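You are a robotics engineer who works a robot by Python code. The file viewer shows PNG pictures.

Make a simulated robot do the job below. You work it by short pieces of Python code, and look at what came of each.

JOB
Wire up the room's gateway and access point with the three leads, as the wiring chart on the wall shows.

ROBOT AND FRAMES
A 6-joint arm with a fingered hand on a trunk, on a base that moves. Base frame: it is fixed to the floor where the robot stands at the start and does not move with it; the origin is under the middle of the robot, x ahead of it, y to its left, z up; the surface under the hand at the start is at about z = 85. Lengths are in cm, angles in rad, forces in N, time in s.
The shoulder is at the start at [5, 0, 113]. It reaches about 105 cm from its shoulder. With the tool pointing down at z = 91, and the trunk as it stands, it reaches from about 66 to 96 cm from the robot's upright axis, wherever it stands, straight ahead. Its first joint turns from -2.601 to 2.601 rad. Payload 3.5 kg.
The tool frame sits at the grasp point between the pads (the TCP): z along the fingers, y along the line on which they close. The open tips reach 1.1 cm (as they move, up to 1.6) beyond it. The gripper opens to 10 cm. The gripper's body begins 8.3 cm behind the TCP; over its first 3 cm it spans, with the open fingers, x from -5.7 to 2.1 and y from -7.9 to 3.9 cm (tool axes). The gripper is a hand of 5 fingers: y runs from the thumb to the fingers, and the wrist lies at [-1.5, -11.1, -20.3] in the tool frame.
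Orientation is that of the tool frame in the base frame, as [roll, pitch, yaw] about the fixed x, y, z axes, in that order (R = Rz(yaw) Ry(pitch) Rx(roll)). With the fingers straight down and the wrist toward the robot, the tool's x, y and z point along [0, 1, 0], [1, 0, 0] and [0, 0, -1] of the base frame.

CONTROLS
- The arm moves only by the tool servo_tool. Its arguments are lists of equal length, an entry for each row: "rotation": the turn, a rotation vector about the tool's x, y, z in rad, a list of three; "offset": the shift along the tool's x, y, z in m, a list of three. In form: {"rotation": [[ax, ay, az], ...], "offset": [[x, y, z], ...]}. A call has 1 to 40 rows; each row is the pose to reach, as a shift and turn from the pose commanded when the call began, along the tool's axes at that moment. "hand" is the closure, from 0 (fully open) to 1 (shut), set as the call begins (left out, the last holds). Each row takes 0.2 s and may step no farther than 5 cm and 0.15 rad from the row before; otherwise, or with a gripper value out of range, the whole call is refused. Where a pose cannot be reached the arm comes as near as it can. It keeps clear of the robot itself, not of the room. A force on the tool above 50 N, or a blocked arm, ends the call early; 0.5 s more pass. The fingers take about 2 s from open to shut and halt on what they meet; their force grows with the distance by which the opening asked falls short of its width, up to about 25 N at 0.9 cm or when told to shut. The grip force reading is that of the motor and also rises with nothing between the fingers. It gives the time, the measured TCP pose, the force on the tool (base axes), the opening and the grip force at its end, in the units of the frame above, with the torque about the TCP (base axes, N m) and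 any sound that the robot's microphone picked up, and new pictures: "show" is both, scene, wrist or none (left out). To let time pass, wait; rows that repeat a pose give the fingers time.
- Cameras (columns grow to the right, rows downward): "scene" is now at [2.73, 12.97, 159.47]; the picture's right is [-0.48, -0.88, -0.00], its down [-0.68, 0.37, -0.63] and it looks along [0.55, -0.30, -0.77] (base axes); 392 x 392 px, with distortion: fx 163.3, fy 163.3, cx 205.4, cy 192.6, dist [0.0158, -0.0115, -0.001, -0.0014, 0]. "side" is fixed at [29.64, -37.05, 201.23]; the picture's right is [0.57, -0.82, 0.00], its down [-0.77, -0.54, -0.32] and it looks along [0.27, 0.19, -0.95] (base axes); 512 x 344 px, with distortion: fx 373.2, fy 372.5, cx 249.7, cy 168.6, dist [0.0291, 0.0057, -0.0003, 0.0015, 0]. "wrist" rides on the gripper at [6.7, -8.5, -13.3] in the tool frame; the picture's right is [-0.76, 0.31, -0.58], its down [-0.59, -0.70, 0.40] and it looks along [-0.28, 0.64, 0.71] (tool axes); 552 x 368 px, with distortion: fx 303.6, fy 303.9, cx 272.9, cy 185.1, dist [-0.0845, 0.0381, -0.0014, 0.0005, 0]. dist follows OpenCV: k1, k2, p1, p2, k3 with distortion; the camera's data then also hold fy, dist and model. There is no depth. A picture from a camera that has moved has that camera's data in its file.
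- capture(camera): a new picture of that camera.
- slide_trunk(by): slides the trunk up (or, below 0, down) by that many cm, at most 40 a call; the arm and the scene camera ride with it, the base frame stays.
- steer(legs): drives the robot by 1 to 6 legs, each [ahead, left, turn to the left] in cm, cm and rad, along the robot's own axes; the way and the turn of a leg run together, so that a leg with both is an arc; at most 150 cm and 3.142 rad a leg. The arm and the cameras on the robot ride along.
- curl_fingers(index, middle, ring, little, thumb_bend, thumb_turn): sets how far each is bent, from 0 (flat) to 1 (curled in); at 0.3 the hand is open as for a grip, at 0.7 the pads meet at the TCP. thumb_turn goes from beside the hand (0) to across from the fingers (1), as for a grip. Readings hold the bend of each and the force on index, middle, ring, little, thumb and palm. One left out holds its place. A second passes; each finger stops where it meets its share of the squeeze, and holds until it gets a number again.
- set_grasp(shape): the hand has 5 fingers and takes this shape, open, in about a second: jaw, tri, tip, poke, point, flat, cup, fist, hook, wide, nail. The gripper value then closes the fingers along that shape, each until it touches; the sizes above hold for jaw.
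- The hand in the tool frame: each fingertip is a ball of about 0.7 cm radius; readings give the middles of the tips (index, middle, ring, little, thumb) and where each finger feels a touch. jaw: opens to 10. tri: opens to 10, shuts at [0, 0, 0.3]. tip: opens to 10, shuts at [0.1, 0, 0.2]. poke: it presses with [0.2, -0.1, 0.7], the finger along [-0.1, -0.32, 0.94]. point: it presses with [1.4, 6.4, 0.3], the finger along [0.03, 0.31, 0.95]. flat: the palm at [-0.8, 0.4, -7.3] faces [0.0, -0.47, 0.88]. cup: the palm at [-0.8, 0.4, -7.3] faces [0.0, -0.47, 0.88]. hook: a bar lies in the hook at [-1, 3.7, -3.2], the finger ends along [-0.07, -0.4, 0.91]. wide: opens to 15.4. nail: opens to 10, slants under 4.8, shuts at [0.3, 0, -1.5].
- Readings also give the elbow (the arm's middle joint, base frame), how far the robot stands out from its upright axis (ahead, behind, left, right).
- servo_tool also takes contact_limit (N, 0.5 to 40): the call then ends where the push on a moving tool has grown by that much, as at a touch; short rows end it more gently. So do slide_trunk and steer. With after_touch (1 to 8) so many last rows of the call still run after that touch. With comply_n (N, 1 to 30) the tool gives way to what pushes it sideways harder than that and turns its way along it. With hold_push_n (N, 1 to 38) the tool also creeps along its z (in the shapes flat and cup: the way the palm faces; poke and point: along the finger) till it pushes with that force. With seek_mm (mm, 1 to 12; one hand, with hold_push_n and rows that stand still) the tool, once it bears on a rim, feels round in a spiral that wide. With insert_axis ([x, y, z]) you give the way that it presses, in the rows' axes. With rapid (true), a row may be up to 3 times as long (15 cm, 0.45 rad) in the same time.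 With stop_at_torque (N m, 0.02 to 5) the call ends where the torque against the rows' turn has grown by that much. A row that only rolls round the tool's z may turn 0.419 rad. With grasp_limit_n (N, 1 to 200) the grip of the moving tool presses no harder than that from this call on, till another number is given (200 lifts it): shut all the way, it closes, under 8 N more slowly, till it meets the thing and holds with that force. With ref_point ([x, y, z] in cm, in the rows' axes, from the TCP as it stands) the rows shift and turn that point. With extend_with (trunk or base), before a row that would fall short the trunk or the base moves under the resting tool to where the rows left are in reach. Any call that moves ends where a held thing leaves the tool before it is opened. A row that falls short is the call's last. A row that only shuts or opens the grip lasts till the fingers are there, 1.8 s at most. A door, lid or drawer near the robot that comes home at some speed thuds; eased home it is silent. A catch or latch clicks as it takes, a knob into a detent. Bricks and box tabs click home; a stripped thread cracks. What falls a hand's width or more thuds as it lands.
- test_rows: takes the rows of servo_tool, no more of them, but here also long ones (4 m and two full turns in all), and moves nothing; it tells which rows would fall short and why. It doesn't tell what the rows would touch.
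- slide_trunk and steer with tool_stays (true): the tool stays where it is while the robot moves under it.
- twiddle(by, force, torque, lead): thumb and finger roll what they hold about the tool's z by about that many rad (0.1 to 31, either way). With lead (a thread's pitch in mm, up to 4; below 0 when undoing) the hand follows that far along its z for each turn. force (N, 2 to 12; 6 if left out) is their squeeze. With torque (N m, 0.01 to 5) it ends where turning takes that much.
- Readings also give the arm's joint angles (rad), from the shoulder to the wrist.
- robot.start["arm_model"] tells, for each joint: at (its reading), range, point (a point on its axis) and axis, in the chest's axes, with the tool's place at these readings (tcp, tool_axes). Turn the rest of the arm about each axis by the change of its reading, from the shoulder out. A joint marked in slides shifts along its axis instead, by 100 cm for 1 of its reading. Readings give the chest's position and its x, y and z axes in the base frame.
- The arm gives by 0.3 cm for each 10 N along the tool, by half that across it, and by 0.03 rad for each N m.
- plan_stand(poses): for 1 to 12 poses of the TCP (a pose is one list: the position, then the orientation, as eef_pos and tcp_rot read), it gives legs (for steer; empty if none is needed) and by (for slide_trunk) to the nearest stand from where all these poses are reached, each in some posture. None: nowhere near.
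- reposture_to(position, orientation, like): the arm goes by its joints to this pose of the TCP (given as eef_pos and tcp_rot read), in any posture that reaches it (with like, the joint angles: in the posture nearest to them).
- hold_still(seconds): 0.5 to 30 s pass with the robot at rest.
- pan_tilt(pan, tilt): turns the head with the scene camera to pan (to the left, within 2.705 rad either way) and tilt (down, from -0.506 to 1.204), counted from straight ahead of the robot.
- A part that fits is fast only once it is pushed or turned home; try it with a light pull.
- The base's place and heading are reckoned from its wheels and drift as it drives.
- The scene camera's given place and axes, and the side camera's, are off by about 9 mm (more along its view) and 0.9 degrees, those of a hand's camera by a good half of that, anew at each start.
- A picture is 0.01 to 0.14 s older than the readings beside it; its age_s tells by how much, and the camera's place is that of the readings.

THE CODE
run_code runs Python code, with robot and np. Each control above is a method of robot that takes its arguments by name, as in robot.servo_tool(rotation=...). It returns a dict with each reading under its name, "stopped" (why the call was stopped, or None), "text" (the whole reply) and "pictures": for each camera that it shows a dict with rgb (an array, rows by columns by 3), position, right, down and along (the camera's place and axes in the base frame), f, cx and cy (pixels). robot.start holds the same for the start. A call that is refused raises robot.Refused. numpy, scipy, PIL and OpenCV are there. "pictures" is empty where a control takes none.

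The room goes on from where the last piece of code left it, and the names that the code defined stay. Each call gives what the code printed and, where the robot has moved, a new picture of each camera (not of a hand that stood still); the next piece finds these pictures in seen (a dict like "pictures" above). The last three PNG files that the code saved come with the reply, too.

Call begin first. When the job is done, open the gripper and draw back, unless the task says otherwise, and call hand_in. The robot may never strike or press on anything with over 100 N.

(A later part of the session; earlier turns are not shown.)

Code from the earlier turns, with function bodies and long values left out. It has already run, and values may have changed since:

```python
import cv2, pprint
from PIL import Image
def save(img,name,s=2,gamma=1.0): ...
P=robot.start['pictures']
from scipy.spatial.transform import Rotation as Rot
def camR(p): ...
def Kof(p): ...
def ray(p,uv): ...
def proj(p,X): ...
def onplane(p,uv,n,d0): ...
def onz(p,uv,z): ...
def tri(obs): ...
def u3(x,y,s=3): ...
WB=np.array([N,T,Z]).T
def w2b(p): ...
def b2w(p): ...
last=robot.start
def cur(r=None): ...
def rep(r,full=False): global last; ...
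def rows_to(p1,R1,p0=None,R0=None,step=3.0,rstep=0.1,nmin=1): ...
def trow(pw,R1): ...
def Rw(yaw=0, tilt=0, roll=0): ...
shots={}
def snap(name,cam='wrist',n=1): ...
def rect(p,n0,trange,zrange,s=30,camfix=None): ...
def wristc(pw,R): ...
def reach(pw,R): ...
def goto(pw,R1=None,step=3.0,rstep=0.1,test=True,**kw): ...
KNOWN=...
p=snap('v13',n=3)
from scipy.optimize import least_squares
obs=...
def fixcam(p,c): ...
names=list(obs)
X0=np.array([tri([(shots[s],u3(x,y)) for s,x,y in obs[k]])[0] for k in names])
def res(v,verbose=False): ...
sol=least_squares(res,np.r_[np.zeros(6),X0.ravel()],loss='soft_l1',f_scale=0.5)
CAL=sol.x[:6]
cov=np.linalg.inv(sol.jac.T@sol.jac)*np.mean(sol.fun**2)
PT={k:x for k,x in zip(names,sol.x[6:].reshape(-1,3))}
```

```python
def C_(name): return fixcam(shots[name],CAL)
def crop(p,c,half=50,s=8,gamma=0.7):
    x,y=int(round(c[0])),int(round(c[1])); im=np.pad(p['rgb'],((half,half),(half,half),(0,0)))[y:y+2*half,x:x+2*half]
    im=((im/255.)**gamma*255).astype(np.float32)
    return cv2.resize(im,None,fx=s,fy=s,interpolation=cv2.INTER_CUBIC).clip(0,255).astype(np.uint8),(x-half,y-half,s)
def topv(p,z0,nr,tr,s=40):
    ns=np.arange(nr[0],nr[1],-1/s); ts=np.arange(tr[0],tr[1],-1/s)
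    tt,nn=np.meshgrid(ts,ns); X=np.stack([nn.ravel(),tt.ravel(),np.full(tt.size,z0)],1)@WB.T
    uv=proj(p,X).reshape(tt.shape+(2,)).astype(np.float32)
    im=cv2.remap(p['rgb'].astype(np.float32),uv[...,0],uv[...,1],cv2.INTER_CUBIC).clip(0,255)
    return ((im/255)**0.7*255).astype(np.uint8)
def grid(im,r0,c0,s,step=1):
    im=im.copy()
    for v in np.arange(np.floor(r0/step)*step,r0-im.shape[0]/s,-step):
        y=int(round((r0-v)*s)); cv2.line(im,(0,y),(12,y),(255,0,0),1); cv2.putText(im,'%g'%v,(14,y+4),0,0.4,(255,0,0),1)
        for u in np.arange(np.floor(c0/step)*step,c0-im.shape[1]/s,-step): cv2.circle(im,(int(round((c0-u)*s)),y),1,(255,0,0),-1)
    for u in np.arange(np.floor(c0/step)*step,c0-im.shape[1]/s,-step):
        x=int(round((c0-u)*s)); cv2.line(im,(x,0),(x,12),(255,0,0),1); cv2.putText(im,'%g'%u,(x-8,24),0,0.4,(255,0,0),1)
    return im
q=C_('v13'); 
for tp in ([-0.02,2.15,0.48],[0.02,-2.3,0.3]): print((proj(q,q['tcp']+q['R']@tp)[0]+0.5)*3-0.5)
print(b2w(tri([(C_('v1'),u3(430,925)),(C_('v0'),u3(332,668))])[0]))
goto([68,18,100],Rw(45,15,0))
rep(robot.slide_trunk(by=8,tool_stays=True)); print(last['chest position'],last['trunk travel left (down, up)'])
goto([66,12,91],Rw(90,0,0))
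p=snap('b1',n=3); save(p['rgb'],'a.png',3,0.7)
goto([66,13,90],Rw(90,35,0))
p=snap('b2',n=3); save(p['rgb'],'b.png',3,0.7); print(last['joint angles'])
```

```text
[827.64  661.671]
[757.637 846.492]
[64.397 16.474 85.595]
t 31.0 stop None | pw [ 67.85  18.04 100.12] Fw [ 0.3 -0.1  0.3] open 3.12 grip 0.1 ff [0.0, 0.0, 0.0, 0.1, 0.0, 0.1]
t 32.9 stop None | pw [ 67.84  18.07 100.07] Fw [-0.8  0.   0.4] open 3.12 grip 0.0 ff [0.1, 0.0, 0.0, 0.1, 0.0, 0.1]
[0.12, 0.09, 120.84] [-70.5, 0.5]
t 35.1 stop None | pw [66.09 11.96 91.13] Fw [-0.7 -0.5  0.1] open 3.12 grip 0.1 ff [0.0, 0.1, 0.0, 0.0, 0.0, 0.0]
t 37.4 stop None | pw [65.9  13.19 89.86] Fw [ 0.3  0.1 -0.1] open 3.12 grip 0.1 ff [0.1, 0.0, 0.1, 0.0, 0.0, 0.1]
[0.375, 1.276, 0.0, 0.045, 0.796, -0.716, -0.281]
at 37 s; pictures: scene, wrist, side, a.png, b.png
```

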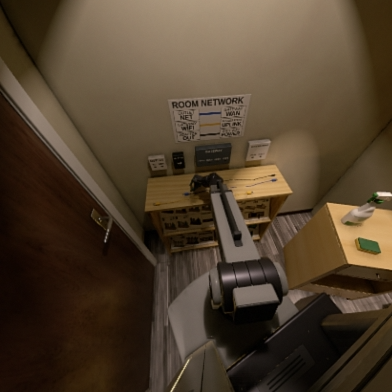

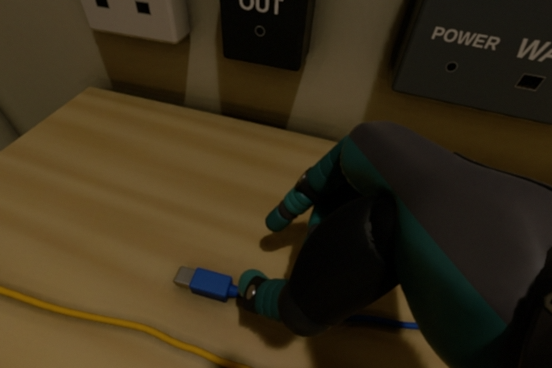

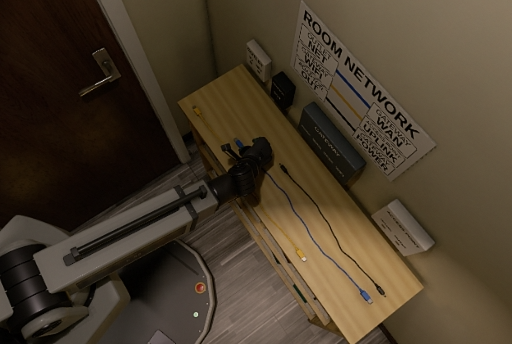

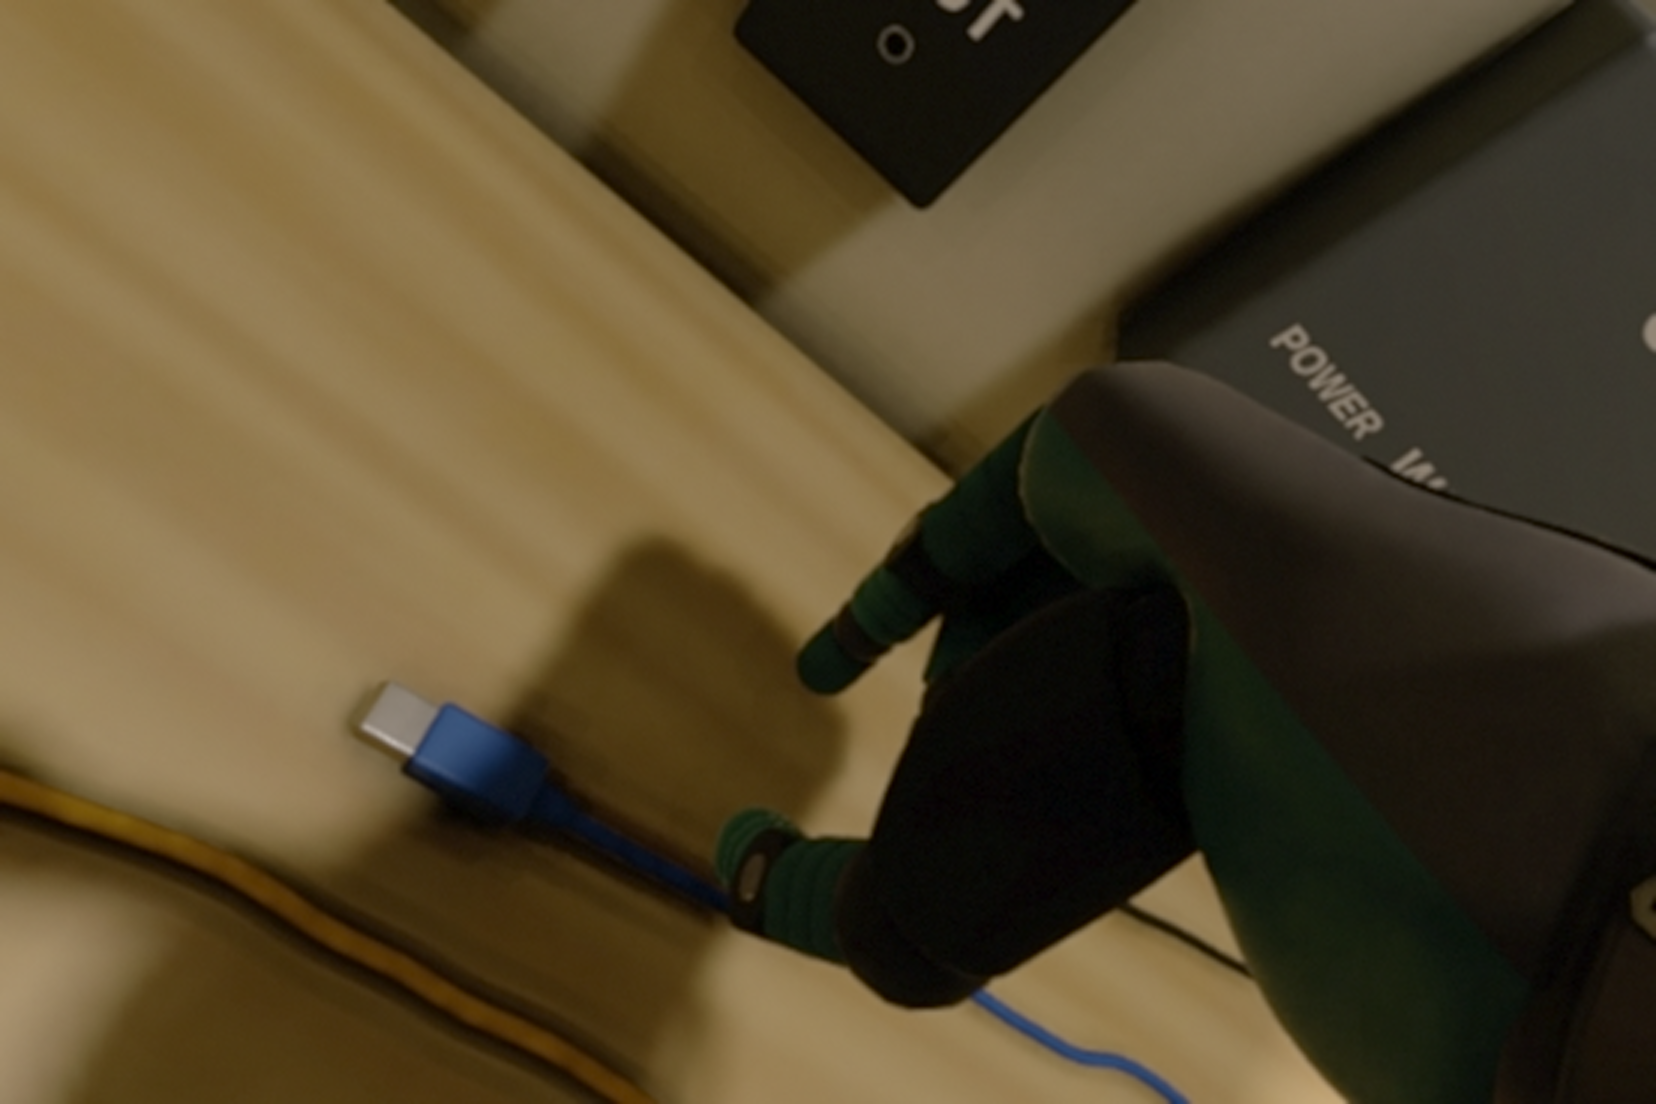

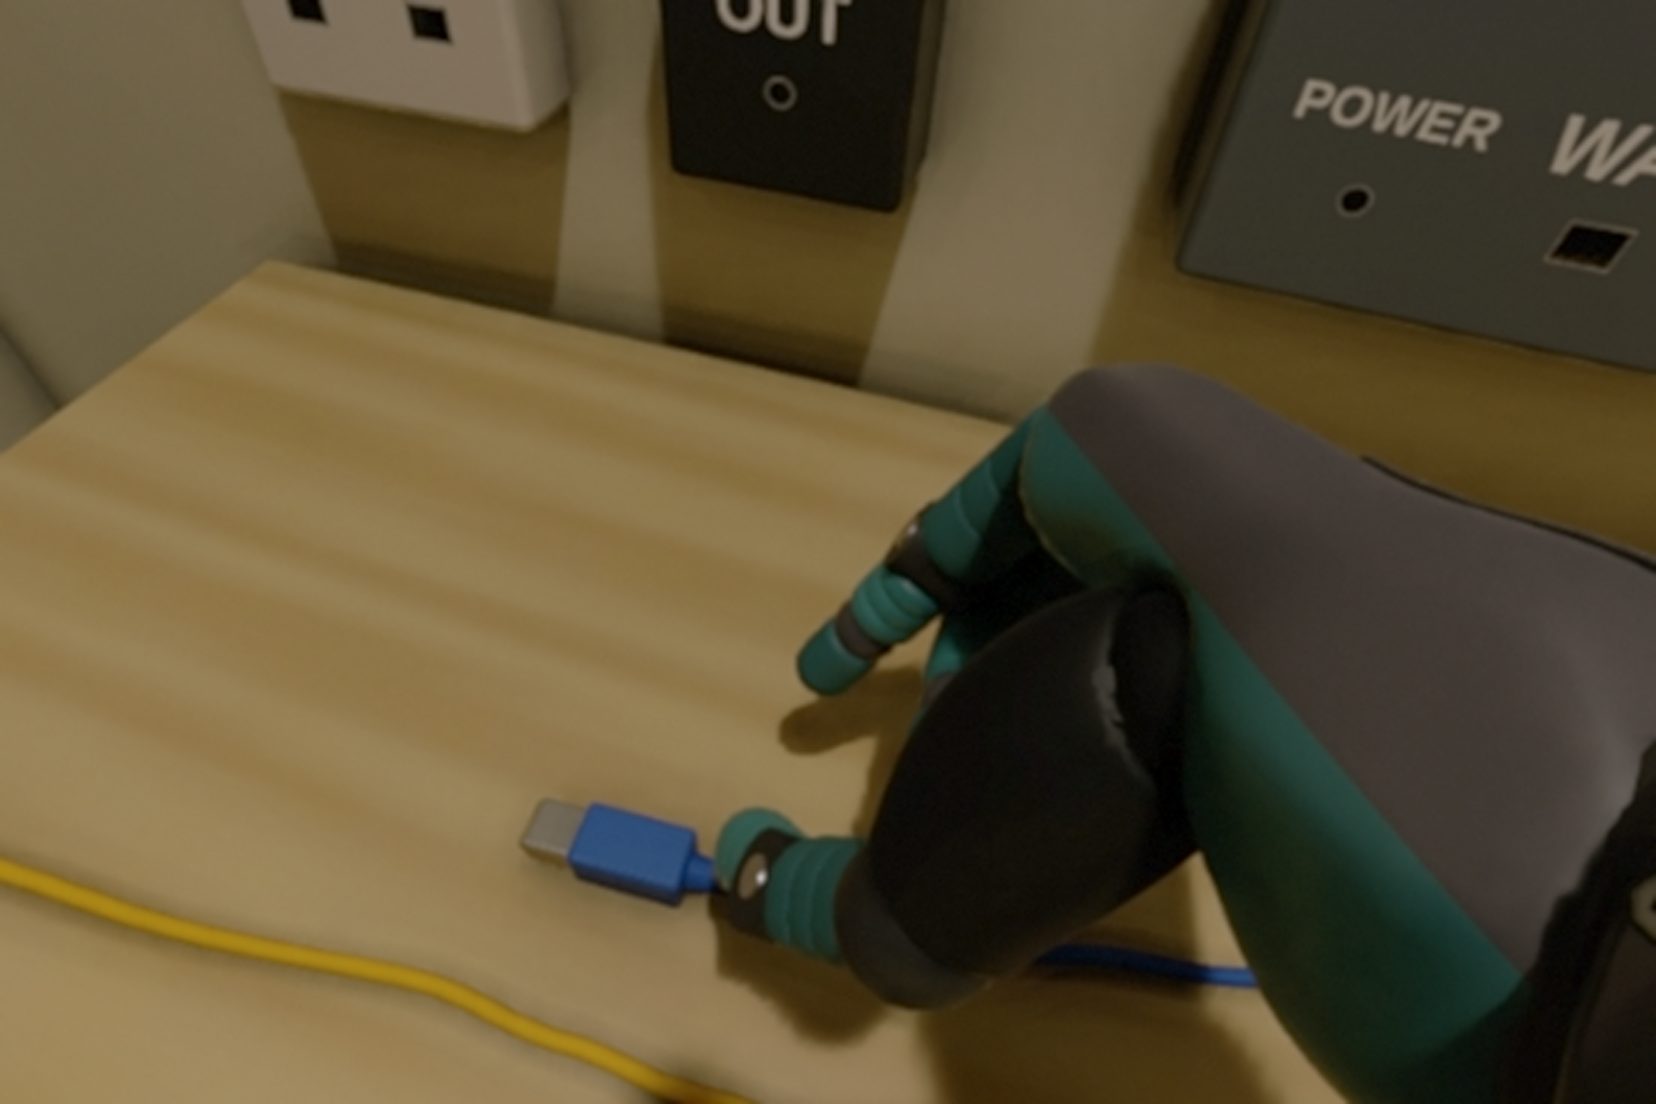

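```python
ims=[]
for nm in ['b1','b2']:
    q=C_(nm); c=proj(q,w2b([64.4,16.8,85.3]))[0]; im,info=crop(q,c,45,9,0.55); ims.append(im); print(nm,info)
Image.fromarray(np.hstack(ims)).save('a.png')
ims=[grid(topv(C_(nm),85.6,(68,61),(21,12),80),68,21,80) for nm in ['b1','b2']]
Image.fromarray(np.hstack(ims)).save('b.png')
for nm,lst in dict(b1=[('OUT',896,44)],b2=[('OUT',780,93),('NET',430,22),('POWER',1354,200),('WAN',1591,246),('tFL',271,261)]).items():
    for k,x,y in lst: print(nm,k,proj(C_(nm),PT[k])[0]-u3(x,y))
```

```text
b1 (108, 206, 9)
b2 (163, 239, 9)
b1 OUT [-0.894 -2.235]
b2 OUT [-0.484 -1.734]
b2 NET [-0.854 -0.839]
b2 POWER [2.599 0.011]
b2 WAN [1.815 1.006]
b2 tFL [0.21 0.21]
at 37 s; pictures: a.png, b.png
```

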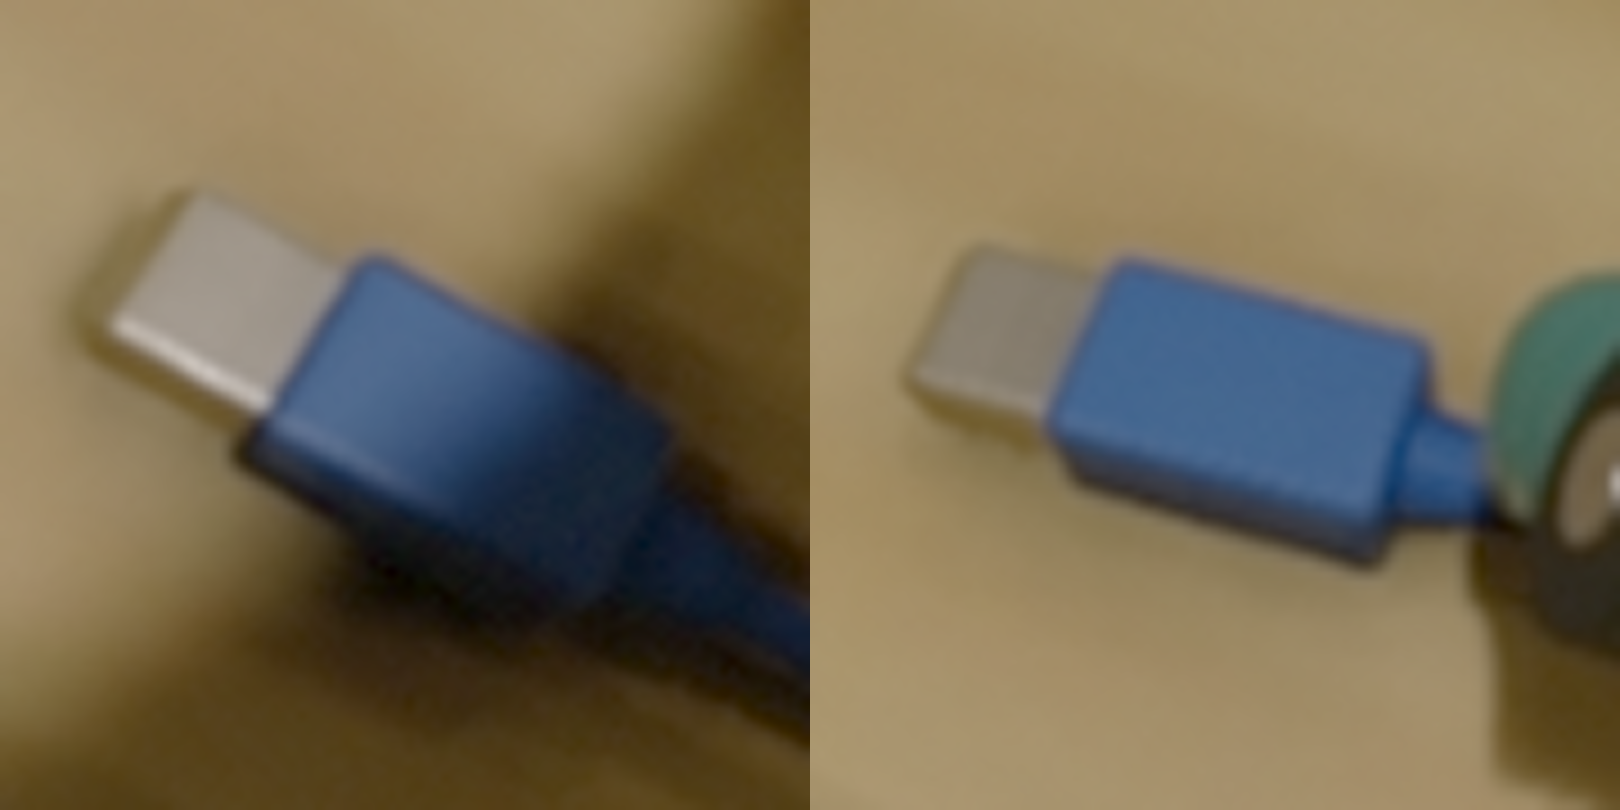

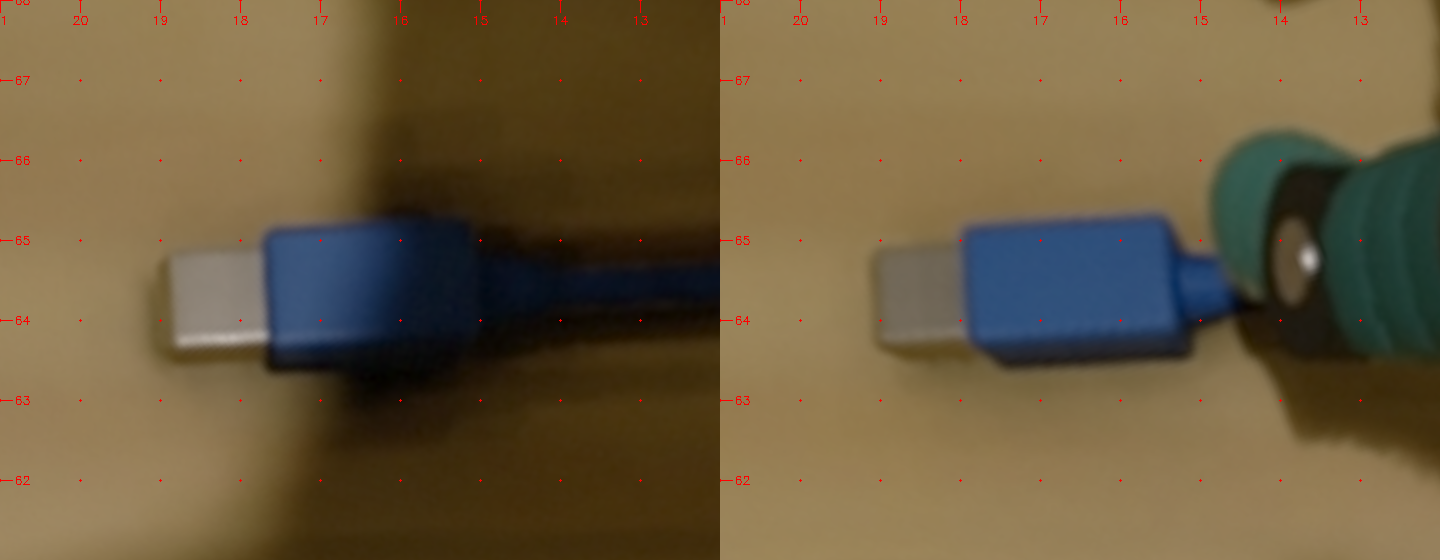

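```python
def touch(d,lim=3,step=0.3,**kw):
    p0,R0=cur(); return goto(b2w(p0)+np.array(d),R0,step=step,contact_limit=lim,**kw)
goto([71,24,88.5],Rw(90,35,0),hand=0.72)
r=touch([0,0,-3.5],3,0.15); print(r['text'])
r=rep(robot.hold_still(seconds=0.6))
p=snap('t1',n=2); save(p['rgb'],'a.png',2,0.7)
```

```text
t 39.3 stop None | pw [71.19 23.84 88.46] Fw [0.6 0.4 0.5] open 2.43 grip 0.0 ff [0.1, 0.0, 0.0, 0.0, 0.0, 0.0]
t 43.5 stop stopped in row 18: the force on the tool changed by as much as was asked; the commanded pose now lies on the row's line, as far along as the tool got | pw [70.92 23.93 86.33] Fw [0.1 0.4 0.5] open 2.53 grip 0.1 ff [0.0, 0.1, 0.0, 0.0, 0.6, 0.1]
   >> ['touch: [-, -, -, -, [-0.48, -2.31, 1.14]]', "stopped in row 18: the force on the tool changed by as much as was asked; the commanded pose now lies on the row's line, as far along as the tool got"]
t: 43.5
eef_pos: [74.83, -1.69, 86.33]
tcp_rot: [-3.138, -0.614, 1.216]
wrist_force: [0.2, 0.4, 0.5]
wrist_torque: [-0.02, 0.02, -0.01]
opening: 2.53
grip_force: 0.1
shape: tip
bend: [0.57, 0.91, 0.94, 0.96, 0.59, 1.0]
finger forces: [0.0, 0.1, 0.0, 0.0, 0.6, 0.1]
fingertips: [[-0.02, 2.15, 0.48], [-0.94, -1.16, -3.25], [-2.28, -1.62, -4.14], [-3.32, -1.63, -4.83], [0.04, -2.15, 0.37]]
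touch: [-, -, -, -, [-0.48, -2.31, 1.14]]
joint angles: [0.183, 1.244, 0.0, 0.112, 0.717, -0.569, -0.099]
elbow: [50.53, -8.5, 105.26]
joints allow a turn about the tool's z of: [2.967, -2.967]
trunk travel left (down, up): [-70.5, 0.5]
robot x, y, heading: [-0.07, -0.1, 0.001]
stands out: [78.2, 31.0, 31.0, 31.0]
chest position: [0.12, 0.07, 120.83]
chest axes: [[1.0, 0.0, 0.0006], [0.0, 1.0, -0.0004], [-0.0006, 0.0004, 1.0]]
head pan, tilt: [-0.503, 0.887]
stopped in row 18: the force on the tool changed by as much as was asked; the commanded pose now lies on the row's line, as far along as the tool got
t 44.1 stop None | pw [70.92 23.93 86.33] Fw [0.2 0.8 1.1] open 2.57 grip 0.1 ff [0.0, 0.0, 0.0, 0.1, 0.4, 0.0]
at 44 s; pictures: scene, wrist, side, a.png
```

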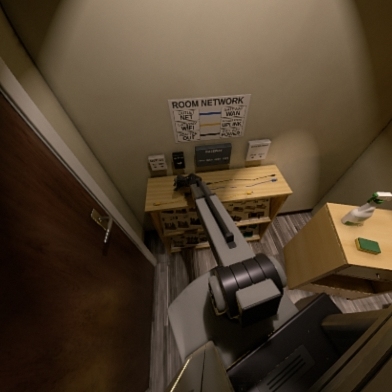

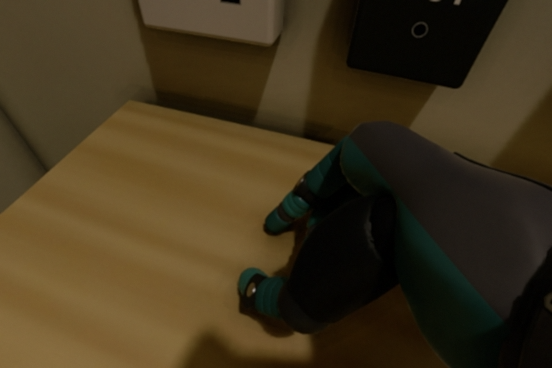

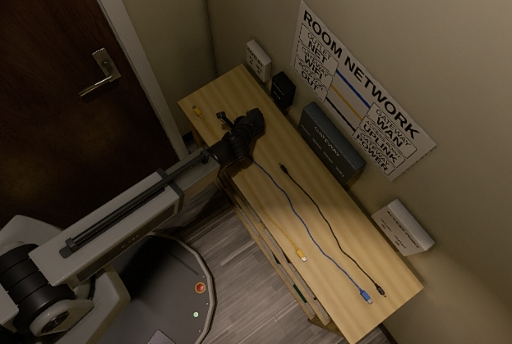

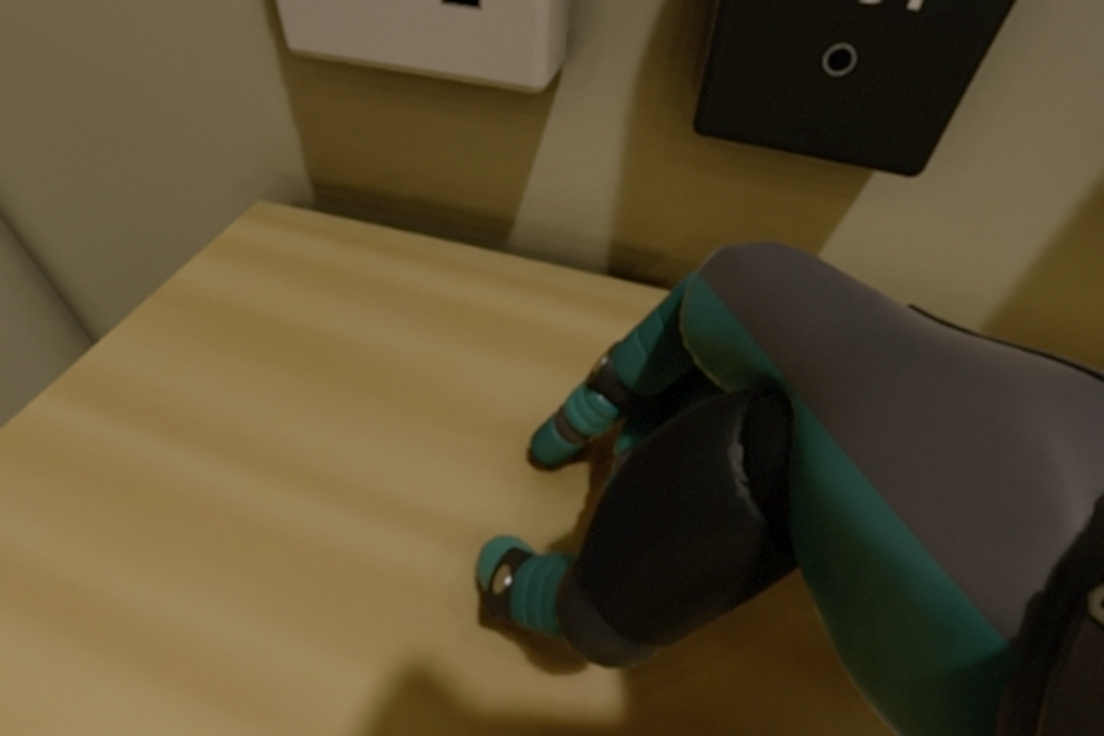

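```python
goto([71,24,90],Rw(90,35,0))
def hand(v,n=1,**kw): return rep(robot.servo_tool(rotation=[[0,0,0]]*n,offset=[[0,0,0]]*n,hand=v,**kw))
ims=[]
for sh in ['tip','nail']:
    rep(robot.set_grasp(shape=sh)); row=[]
    for v in [0.72,0.84,0.92]:
        r=hand(v,4); print(sh,v,r['bend'],r['fingertips'])
        p=snap('tmp',n=2); row.append(crop(p,(285,240),70,4,0.5)[0])
    ims.append(np.hstack(row))
Image.fromarray(np.vstack(ims)).save('a.png')
```

```text
t 44.9 stop None | pw [71.04 24.07 89.83] Fw [-0.2 -0.2  0.6] open 2.49 grip 0.1 ff [0.0, 0.0, 0.0, 0.0, 0.0, 0.0]
t 45.8 stop None | pw [71.06 24.08 89.8 ] Fw [ 0.  -0.1  0.4] open 6.68 grip 0.0 ff [0.0, 0.1, 0.1, 0.0, 0.0, 0.1]
t 48.1 stop None | pw [71.06 24.08 89.81] Fw [-0.1 -0.4  0.2] open 2.47 grip 0.1 ff [0.0, 0.1, 0.1, 0.1, 0.0, 0.0]
tip 0.72 [0.57, 0.91, 0.93, 0.96, 0.6, 1.0] [[-0.03, 2.17, 0.37], [-0.94, -1.16, -3.25], [-2.49, -1.7, -4.09], [-3.32, -1.63, -4.83], [0.06, -2.23, 0.3]]
t 49.5 stop None | pw [71.06 24.08 89.8 ] Fw [-0.9 -0.2 -0.5] open 1.56 grip 0.1 ff [0.1, 0.0, 0.0, 0.0, 0.0, 0.0]
tip 0.84 [0.62, 0.91, 0.94, 0.96, 0.64, 1.0] [[0.07, 1.52, 0.28], [-0.94, -1.16, -3.25], [-2.31, -1.71, -4.11], [-3.32, -1.63, -4.83], [-0.03, -1.59, 0.27]]
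t 51.1 stop None | pw [71.06 24.08 89.81] Fw [-0.1  0.7  0.3] open 0.84 grip 0.0 ff [0.1, 0.0, 0.1, 0.0, 0.0, 0.0]
tip 0.92 [0.66, 0.91, 0.94, 0.96, 0.67, 1.0] [[0.12, 1.14, 0.26], [-0.94, -1.16, -3.25], [-2.31, -1.71, -4.11], [-3.32, -1.63, -4.83], [-0.02, -1.21, 0.27]]
t 52.0 stop None | pw [71.06 24.08 89.8 ] Fw [ 0.3  0.3 -0.4] open 9.93 grip 0.1 ff [0.0, 0.0, 0.0, 0.1, 0.0, 0.1]
t 54.6 stop None | pw [71.06 24.08 89.8 ] Fw [-0.5  0.  -0.3] open 2.79 grip 0.0 ff [0.0, 0.1, 0.1, 0.0, 0.0, 0.0]
nail 0.72 [0.71, 0.91, 0.93, 0.96, 0.48, 1.0] [[0.23, 2.08, -1.4], [-0.94, -1.26, -3.3], [-2.31, -1.71, -4.11], [-3.39, -1.55, -4.75], [0.16, -2.24, -1.54]]
t 56.2 stop None | pw [71.06 24.08 89.8 ] Fw [-0.4  0.1 -0.2] open 1.59 grip 0.0 ff [0.1, 0.0, 0.0, 0.0, 0.0, 0.1]
nail 0.84 [0.74, 0.91, 0.94, 0.96, 0.48, 1.0] [[0.27, 1.49, -1.47], [-0.89, -1.2, -3.25], [-2.31, -1.71, -4.11], [-3.31, -1.62, -4.89], [0.3, -1.57, -1.67]]
t 57.6 stop None | pw [71.06 24.08 89.8 ] Fw [ 1.1  0.3 -1. ] open 0.67 grip 0.1 ff [0.0, 0.0, 0.1, 0.0, 0.0, 0.0]
nail 0.92 [0.76, 0.91, 0.93, 0.96, 0.48, 1.0] [[0.37, 1.1, -1.51], [-0.89, -1.2, -3.25], [-2.36, -1.57, -4.06], [-3.31, -1.62, -4.89], [0.29, -1.12, -1.52]]
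at 58 s; pictures: scene, wrist, side, a.png
```

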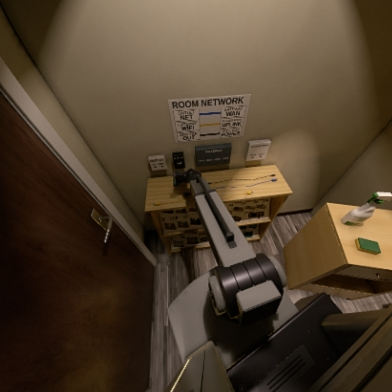

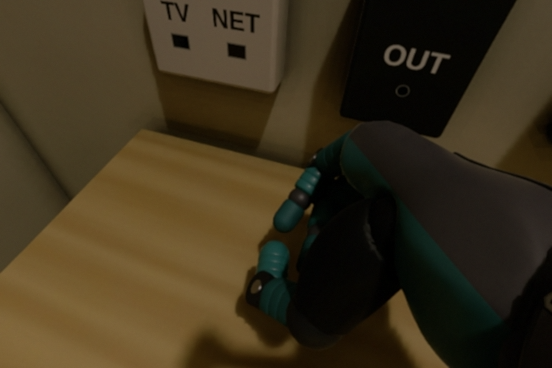

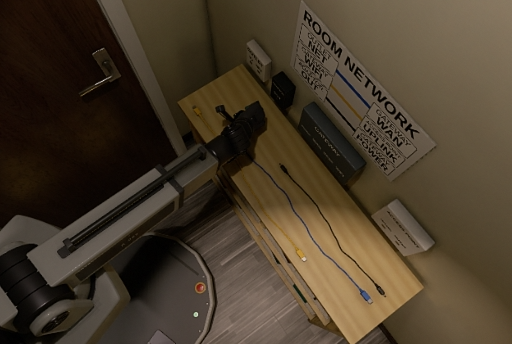

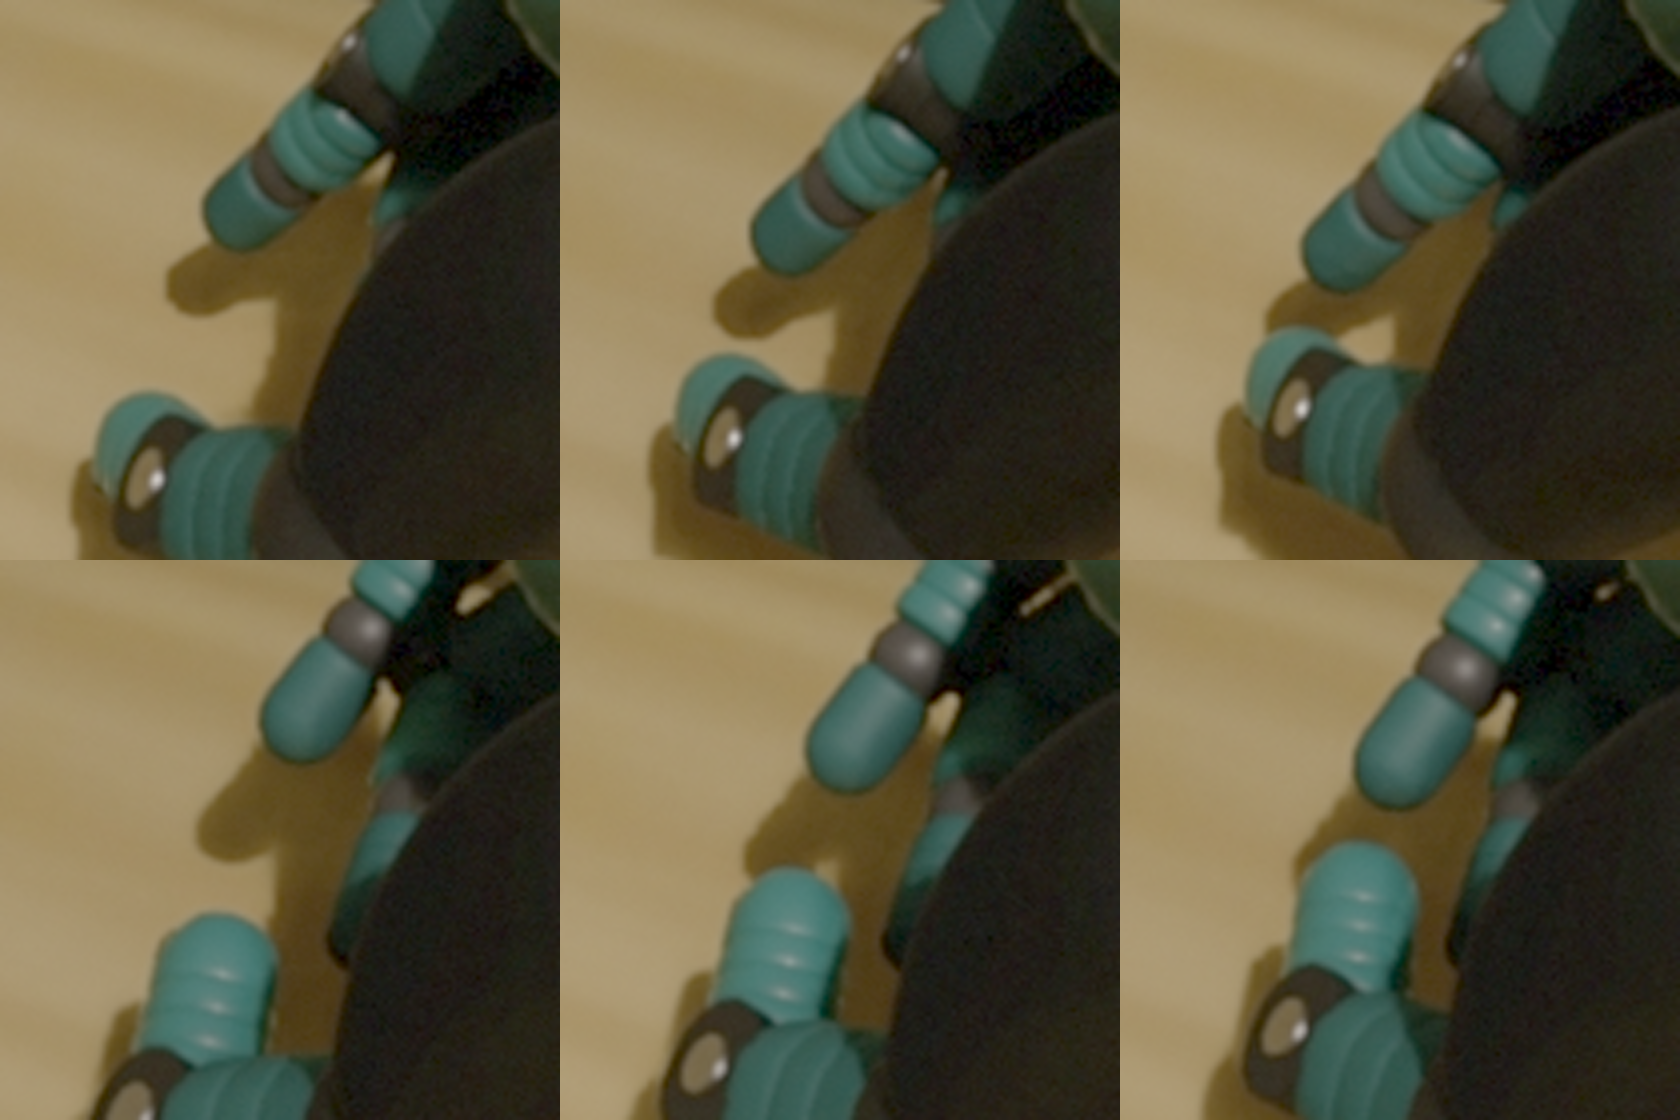

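```python
shots['v14']=shots['b1'];shots['v15']=shots['b2'];shots['v16']=shots['t1'];shots['v17']=shots['tmp']
obs['OUT']+=[('v14',896,44),('v15',780,93),('v16',839.5*1.5,59.5*1.5),('v17',403*3,90.5*3)]
obs['NET']+=[('v15',430,22),('v17',237*3,51*3)]
obs['TV']+=[('v17',181*3,41.5*3)]
obs['POWER']+=[('v15',1354,200)];obs['WAN']+=[('v15',1591,246)];obs['tFL']+=[('v15',271,261),('v16',261*1.5,200*1.5)]
def BA():
    global CAL,PT
    vs=sorted({s for o in obs.values() for s,_,_ in o}); names=list(obs); nv=len(vs)
    def res(v):
        c=v[:6];dv=v[6:6+6*nv].reshape(-1,6);X=v[6+6*nv:].reshape(-1,3);out=[]
        cams={s:fixcam(shots[s],c+d) for s,d in zip(vs,dv)}
        for s in vs:
            ii=[(i,a,b) for i,k in enumerate(names) for s2,a,b in obs[k] if s2==s]
            e=proj(cams[s],X[[i for i,_,_ in ii]])-np.array([u3(a,b) for _,a,b in ii]); out+=list(e.ravel())
        return np.r_[out,c[:3]/0.5*0.3,c[3:]/0.01*0.3,(dv/np.array([.07]*3+[.003]*3)*0.3).ravel()]
    sol=least_squares(res,np.r_[CAL,np.zeros(6*nv),np.array([PT[k] for k in names]).ravel()],loss='soft_l1',f_scale=0.6)
    CAL=sol.x[:6];PT={k:x for k,x in zip(names,sol.x[6+6*nv:].reshape(-1,3))}
    nob=2*sum(len(o) for o in obs.values())
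    print(CAL,'rms',np.sqrt(np.mean(sol.fun[:nob]**2)))
    cov=np.linalg.inv(sol.jac.T@sol.jac)*0.09;print(np.sqrt(np.diag(cov))[:6])
    for k in names: print(k,b2w(PT[k]))
    dv=sol.x[6:6+6*nv].reshape(-1,6); print('dv rms',np.sqrt((dv**2).mean(0)))
BA()
q=C_('v13')
for tp in ([-0.02,2.15,0.48],[0.02,-2.3,0.3]): print((proj(q,q['tcp']+q['R']@tp)[0]+0.5)*3-0.5)
ims=[grid(topv(C_(nm),85.9,(68,61),(21,12),80),68,21,80) for nm in ['b1','b2']]
Image.fromarray(np.hstack(ims)).save('b.png')
```

```text
[ 0.118 -0.21  -0.778 -0.006 -0.003  0.004] rms 0.17420462722098773
[0.062 0.054 0.084 0.002 0.002 0.002]
NET [81.492 30.209 95.873]
TV [81.504 34.635 95.835]
OUT [80.58  18.9   95.868]
POWER [80.692  4.396 95.858]
WAN [80.726 -0.925 95.846]
DESK [80.778 -6.331 95.809]
WIFI [ 80.805 -11.65   95.808]
UPLINK [ 81.463 -30.834  95.801]
GUEST [ 81.481 -36.42   95.825]
tFL [82.947 42.423 84.75 ]
tFR [ 83.572 -51.627  84.676]
tNR [ 56.37  -50.623  85.292]
chLL [ 84.208  19.39  110.362]
chLR [ 84.802 -22.906 110.298]
dv rms [0.034 0.022 0.041 0.001 0.001 0.001]
[828.281 661.515]
[758.635 845.656]
at 58 s; pictures: b.png
```

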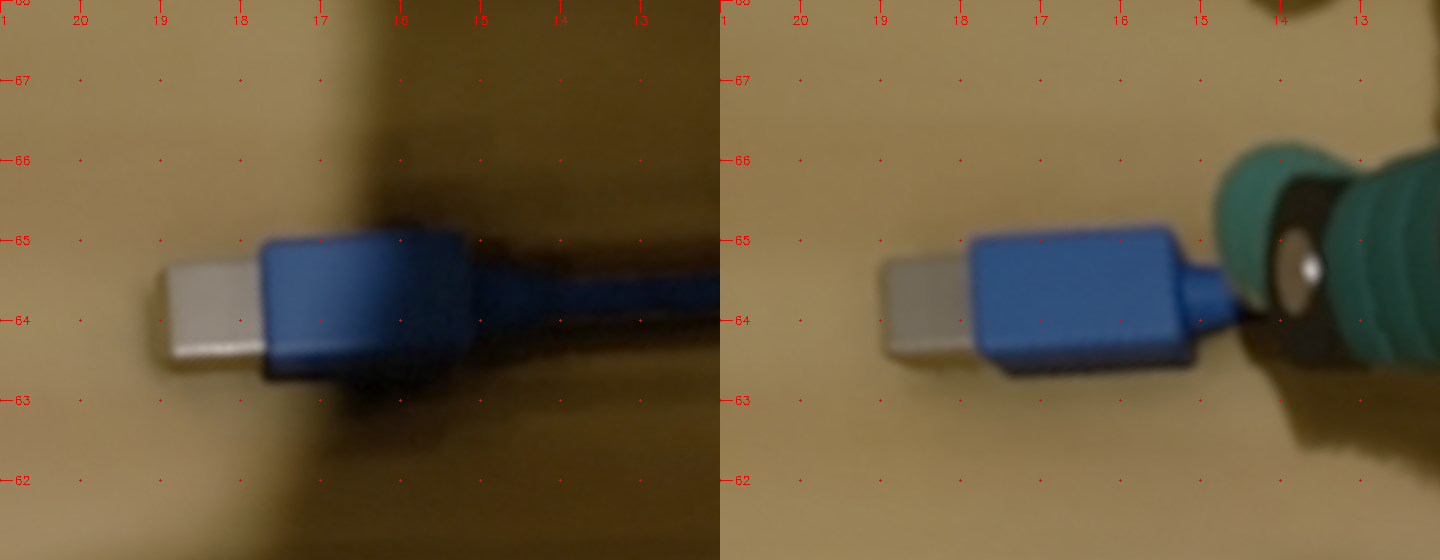

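```python
def settle(pw,R=None,tol=0.06,rtol=0.006,n=4,**kw):
    if R is None: R=cur()[1]
    r=None
    for i in range(n):
        p0,R0=cur()
        if np.linalg.norm(b2w(p0)-pw)<tol and np.linalg.norm(Rot.from_matrix(R0.T@R).as_rotvec())<rtol: break
        r=goto(pw,R,**kw)
        if r['stopped']: break
    return r
rep(robot.set_grasp(shape='tip'))
hand(0.72,3)
Rg=Rw(93,35,0)
goto([64.35,16.1,89],Rg)
settle([64.35,16.1,87.3],Rg,step=1)
print(last['fingertips'])
p=snap('g1',n=2); 
def tipsw(r=None):
    r=r or last; p,R=cur(r); return b2w(np.array(r['fingertips'])[[0,4]]@R.T+p)
print(tipsw())
Image.fromarray(crop(p,(270,240),70,6,0.55)[0]).save('a.png')
Image.fromarray(grid(topv(C_('g1'),85.9,(68,61),(21,12),80),68,21,80)).save('b.png')
```

```text
t 58.5 stop None | pw [71.06 24.08 89.8 ] Fw [-0.7 -0.4 -0.3] open 9.81 grip 0.1 ff [0.0, 0.0, 0.0, 0.0, 0.0, 0.1]
t 60.9 stop None | pw [71.06 24.08 89.8 ] Fw [-0.4  0.5  0.1] open 2.87 grip 0.1 ff [0.0, 0.1, 0.1, 0.1, 0.0, 0.1]
t 62.2 stop None | pw [64.33 16.1  89.12] Fw [0.6 0.2 0.4] open 2.88 grip 0.2 ff [0.0, 0.0, 0.1, 0.0, 0.1, 0.0]
t 63.1 stop None | pw [64.37 15.84 87.37] Fw [ 0.9  0.4 -0.6] open 2.88 grip 0.1 ff [0.0, 0.0, 0.1, 0.1, 0.0, 0.1]
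t 63.6 stop None | pw [64.32 16.17 87.09] Fw [ 0.8  0.2 -0.9] open 2.88 grip 0.0 ff [0.1, 0.0, 0.0, 0.0, 0.0, 0.0]
t 64.3 stop None | pw [64.29 16.3  87.41] Fw [-0.1  0.4 -0.3] open 2.88 grip 0.0 ff [0.0, 0.0, 0.1, 0.0, 0.0, 0.0]
t 64.8 stop None | pw [64.49 16.01 87.3 ] Fw [0.8 1.4 0.3] open 2.88 grip 0.0 ff [0.1, 0.0, 0.0, 0.1, 0.0, 0.1]
[[0.0, 2.07, 0.41], [-0.84, -1.08, -3.2], [-2.27, -1.59, -4.14], [-3.32, -1.69, -4.83], [-0.06, -2.24, 0.22]]
[[66.542 16.334 86.957]
 [62.244 15.992 87.094]]
at 65 s; pictures: scene, wrist, side, a.png, b.png
```

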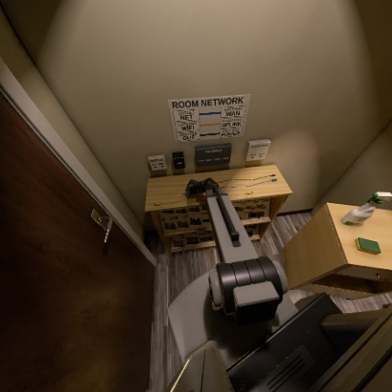

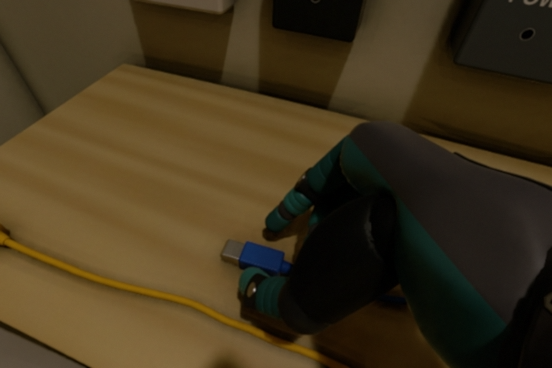

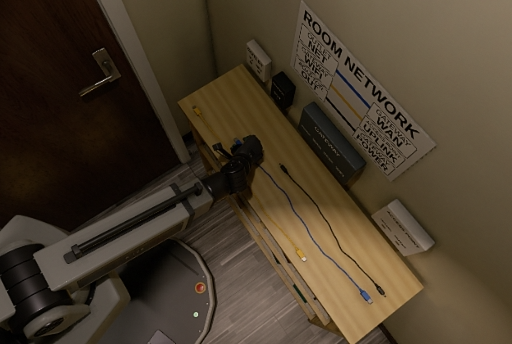

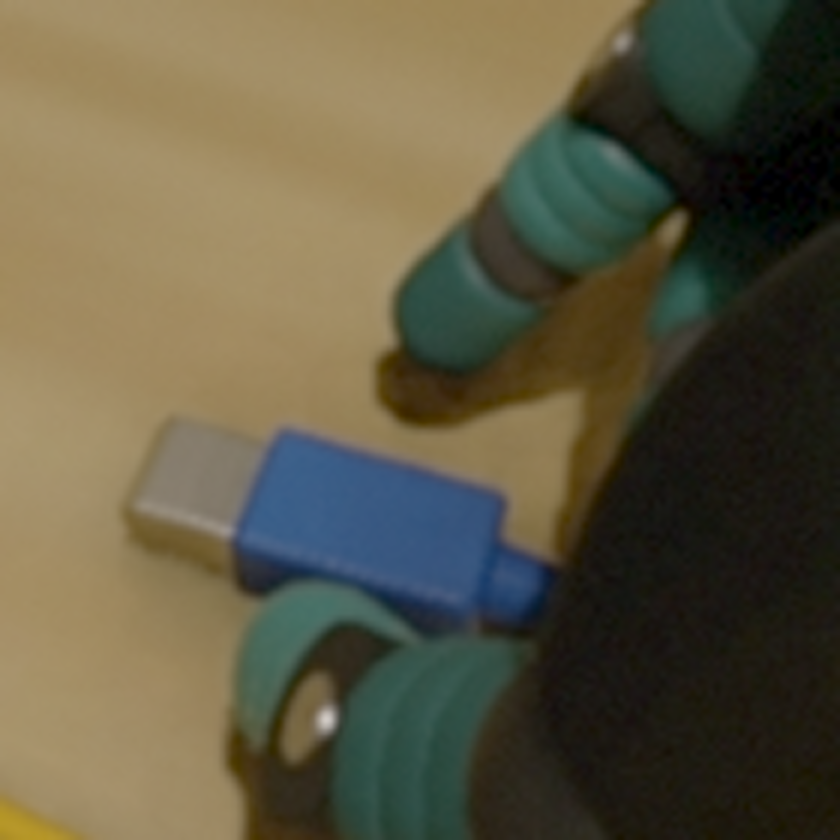

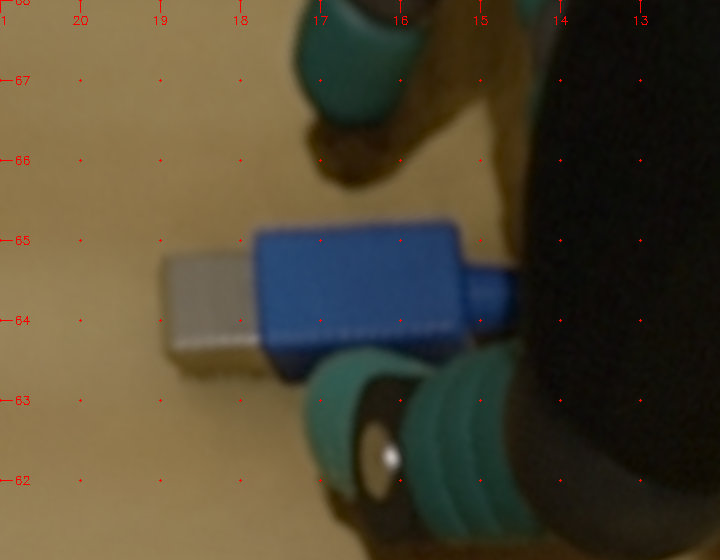

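```python
CMD=[w2b([64.4,16.1,87.3]),Rg.copy()]
def blend(g):
    p,R=cur(); CMD[0]=CMD[0]+g*(p-CMD[0]); CMD[1]=CMD[1]@Rot.from_rotvec(g*Rot.from_matrix(CMD[1].T@R).as_rotvec()).as_matrix()
def extra(r):
    ex=[l for l in r['text'].split('\n') if l.split(':')[0] not in KNOWN and l!=r['stopped']]
    if ex: print('   >>',ex)
def goto(pw,R1=None,step=3.0,rstep=0.1,test=True,g=0.15,nmin=1,hold=0,**kw):
    p0,R0=CMD
    if R1 is None: R1=R0
    p1=w2b(pw)
    ro,of=rows_to(p1,R1,p0,R0,step=step,rstep=rstep,nmin=nmin)
    if len(ro)+hold>40:
        k=len(ro)//2
        pm=p0+R0@np.array(of[k])*100; Rm=R0@Rot.from_rotvec(ro[k]).as_matrix()
        r=goto(b2w(pm),Rm,step,rstep,test,g,**kw)
        if r['stopped']: return r
        return goto(pw,R1,step,rstep,test,g,hold=hold,**kw)
    if test:
        tx=robot.test_rows(rotation=ro,offset=of)['text']
        if not tx.startswith('every row is in reach'): raise RuntimeError(tx)
    ro+=[ro[-1]]*hold; of+=[of[-1]]*hold
    r=rep(robot.servo_tool(rotation=ro,offset=of,**kw)); extra(r)
    CMD[0],CMD[1]=p1,R1
    if r['stopped'] or 'out of reach' in r['text'] or 'hold_push_n' in kw or 'comply_n' in kw: blend(1)
    else: blend(g)
    return r
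def cw(): return b2w(CMD[0])
def move(d,**kw): return goto(cw()+np.array(d,float),**kw)
def touch(d,lim=3,step=0.3,**kw): return move(d,step=step,contact_limit=lim,**kw)
def hand(v,n=1,**kw):
    r=rep(robot.servo_tool(rotation=[[0,0,0]]*n,offset=[[0,0,0]]*n,hand=v,**kw)); extra(r); return r
def still(s=0.6):
    r=rep(robot.hold_still(seconds=s)); extra(r); return r
hand(0.78,2)
touch([0,0,-1.3],3,0.1)
move([0,0,-0.08],g=0,hold=2)
print(tipsw())
p=snap('g2',n=2); im1=crop(p,(270,240),70,6,0.55)[0]
r=hand(1.0,6,grasp_limit_n=8); print(r['fingertips'],tipsw())
p=snap('g3',n=2); im2=crop(p,(270,240),70,6,0.55)[0]
Image.fromarray(np.hstack([im1,im2])).save('a.png')
```

```text
t 65.9 stop None | pw [64.49 16.01 87.29] Fw [ 0.1  0.  -0.1] open 2.21 grip 0.1 ff [0.0, 0.0, 0.0, 0.1, 0.0, 0.0]
   >> ['mean force: [0.07, 0.1, 0.32]']
t 69.3 stop stopped in row 13: the force on the tool changed by as much as was asked; the commanded pose now lies on the row's line, as far along as the tool got | pw [64.4  15.8  86.39] Fw [0.3 0.3 1.5] open 2.1 grip 0.0 ff [0.0, 0.1, 0.0, 0.0, 1.8, 0.1]
   >> ['touch: [-, -, -, -, [-0.48, -2.0, 1.24]]']
t 70.0 stop None | pw [64.4  15.75 86.36] Fw [-0.8  0.   4. ] open 2.05 grip 0.1 ff [0.1, 0.1, 0.0, 0.0, 3.9, 0.0]
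   >> ['mean force: [-0.31, 0.15, 4.32]', 'touch: [-, -, -, -, [-0.4, -1.86, 1.22]]']
[[66.198 16.037 86.046]
 [62.497 15.998 86.277]]
t 72.2 stop None | pw [64.53 15.64 86.13] Fw [-1.   0.3  1.8] open 1.95 grip 4.1 ff [2.9, 0.0, 0.0, 0.1, 4.8, 0.0]
   >> ['mean force: [-0.48, -0.01, 2.65]', 'touch: [[0.14, 1.15, 0.26], -, -, -, [-0.09, -0.66, 0.55]]']
[[0.11, 1.63, 0.27], [-0.81, -1.53, -4.21], [-2.26, -1.9, -4.97], [-3.23, -1.72, -5.78], [0.08, -1.02, 0.26]] [[66.15  15.966 85.974]
 [63.504 15.811 85.961]]
at 72 s; pictures: scene, wrist, side, a.png
```

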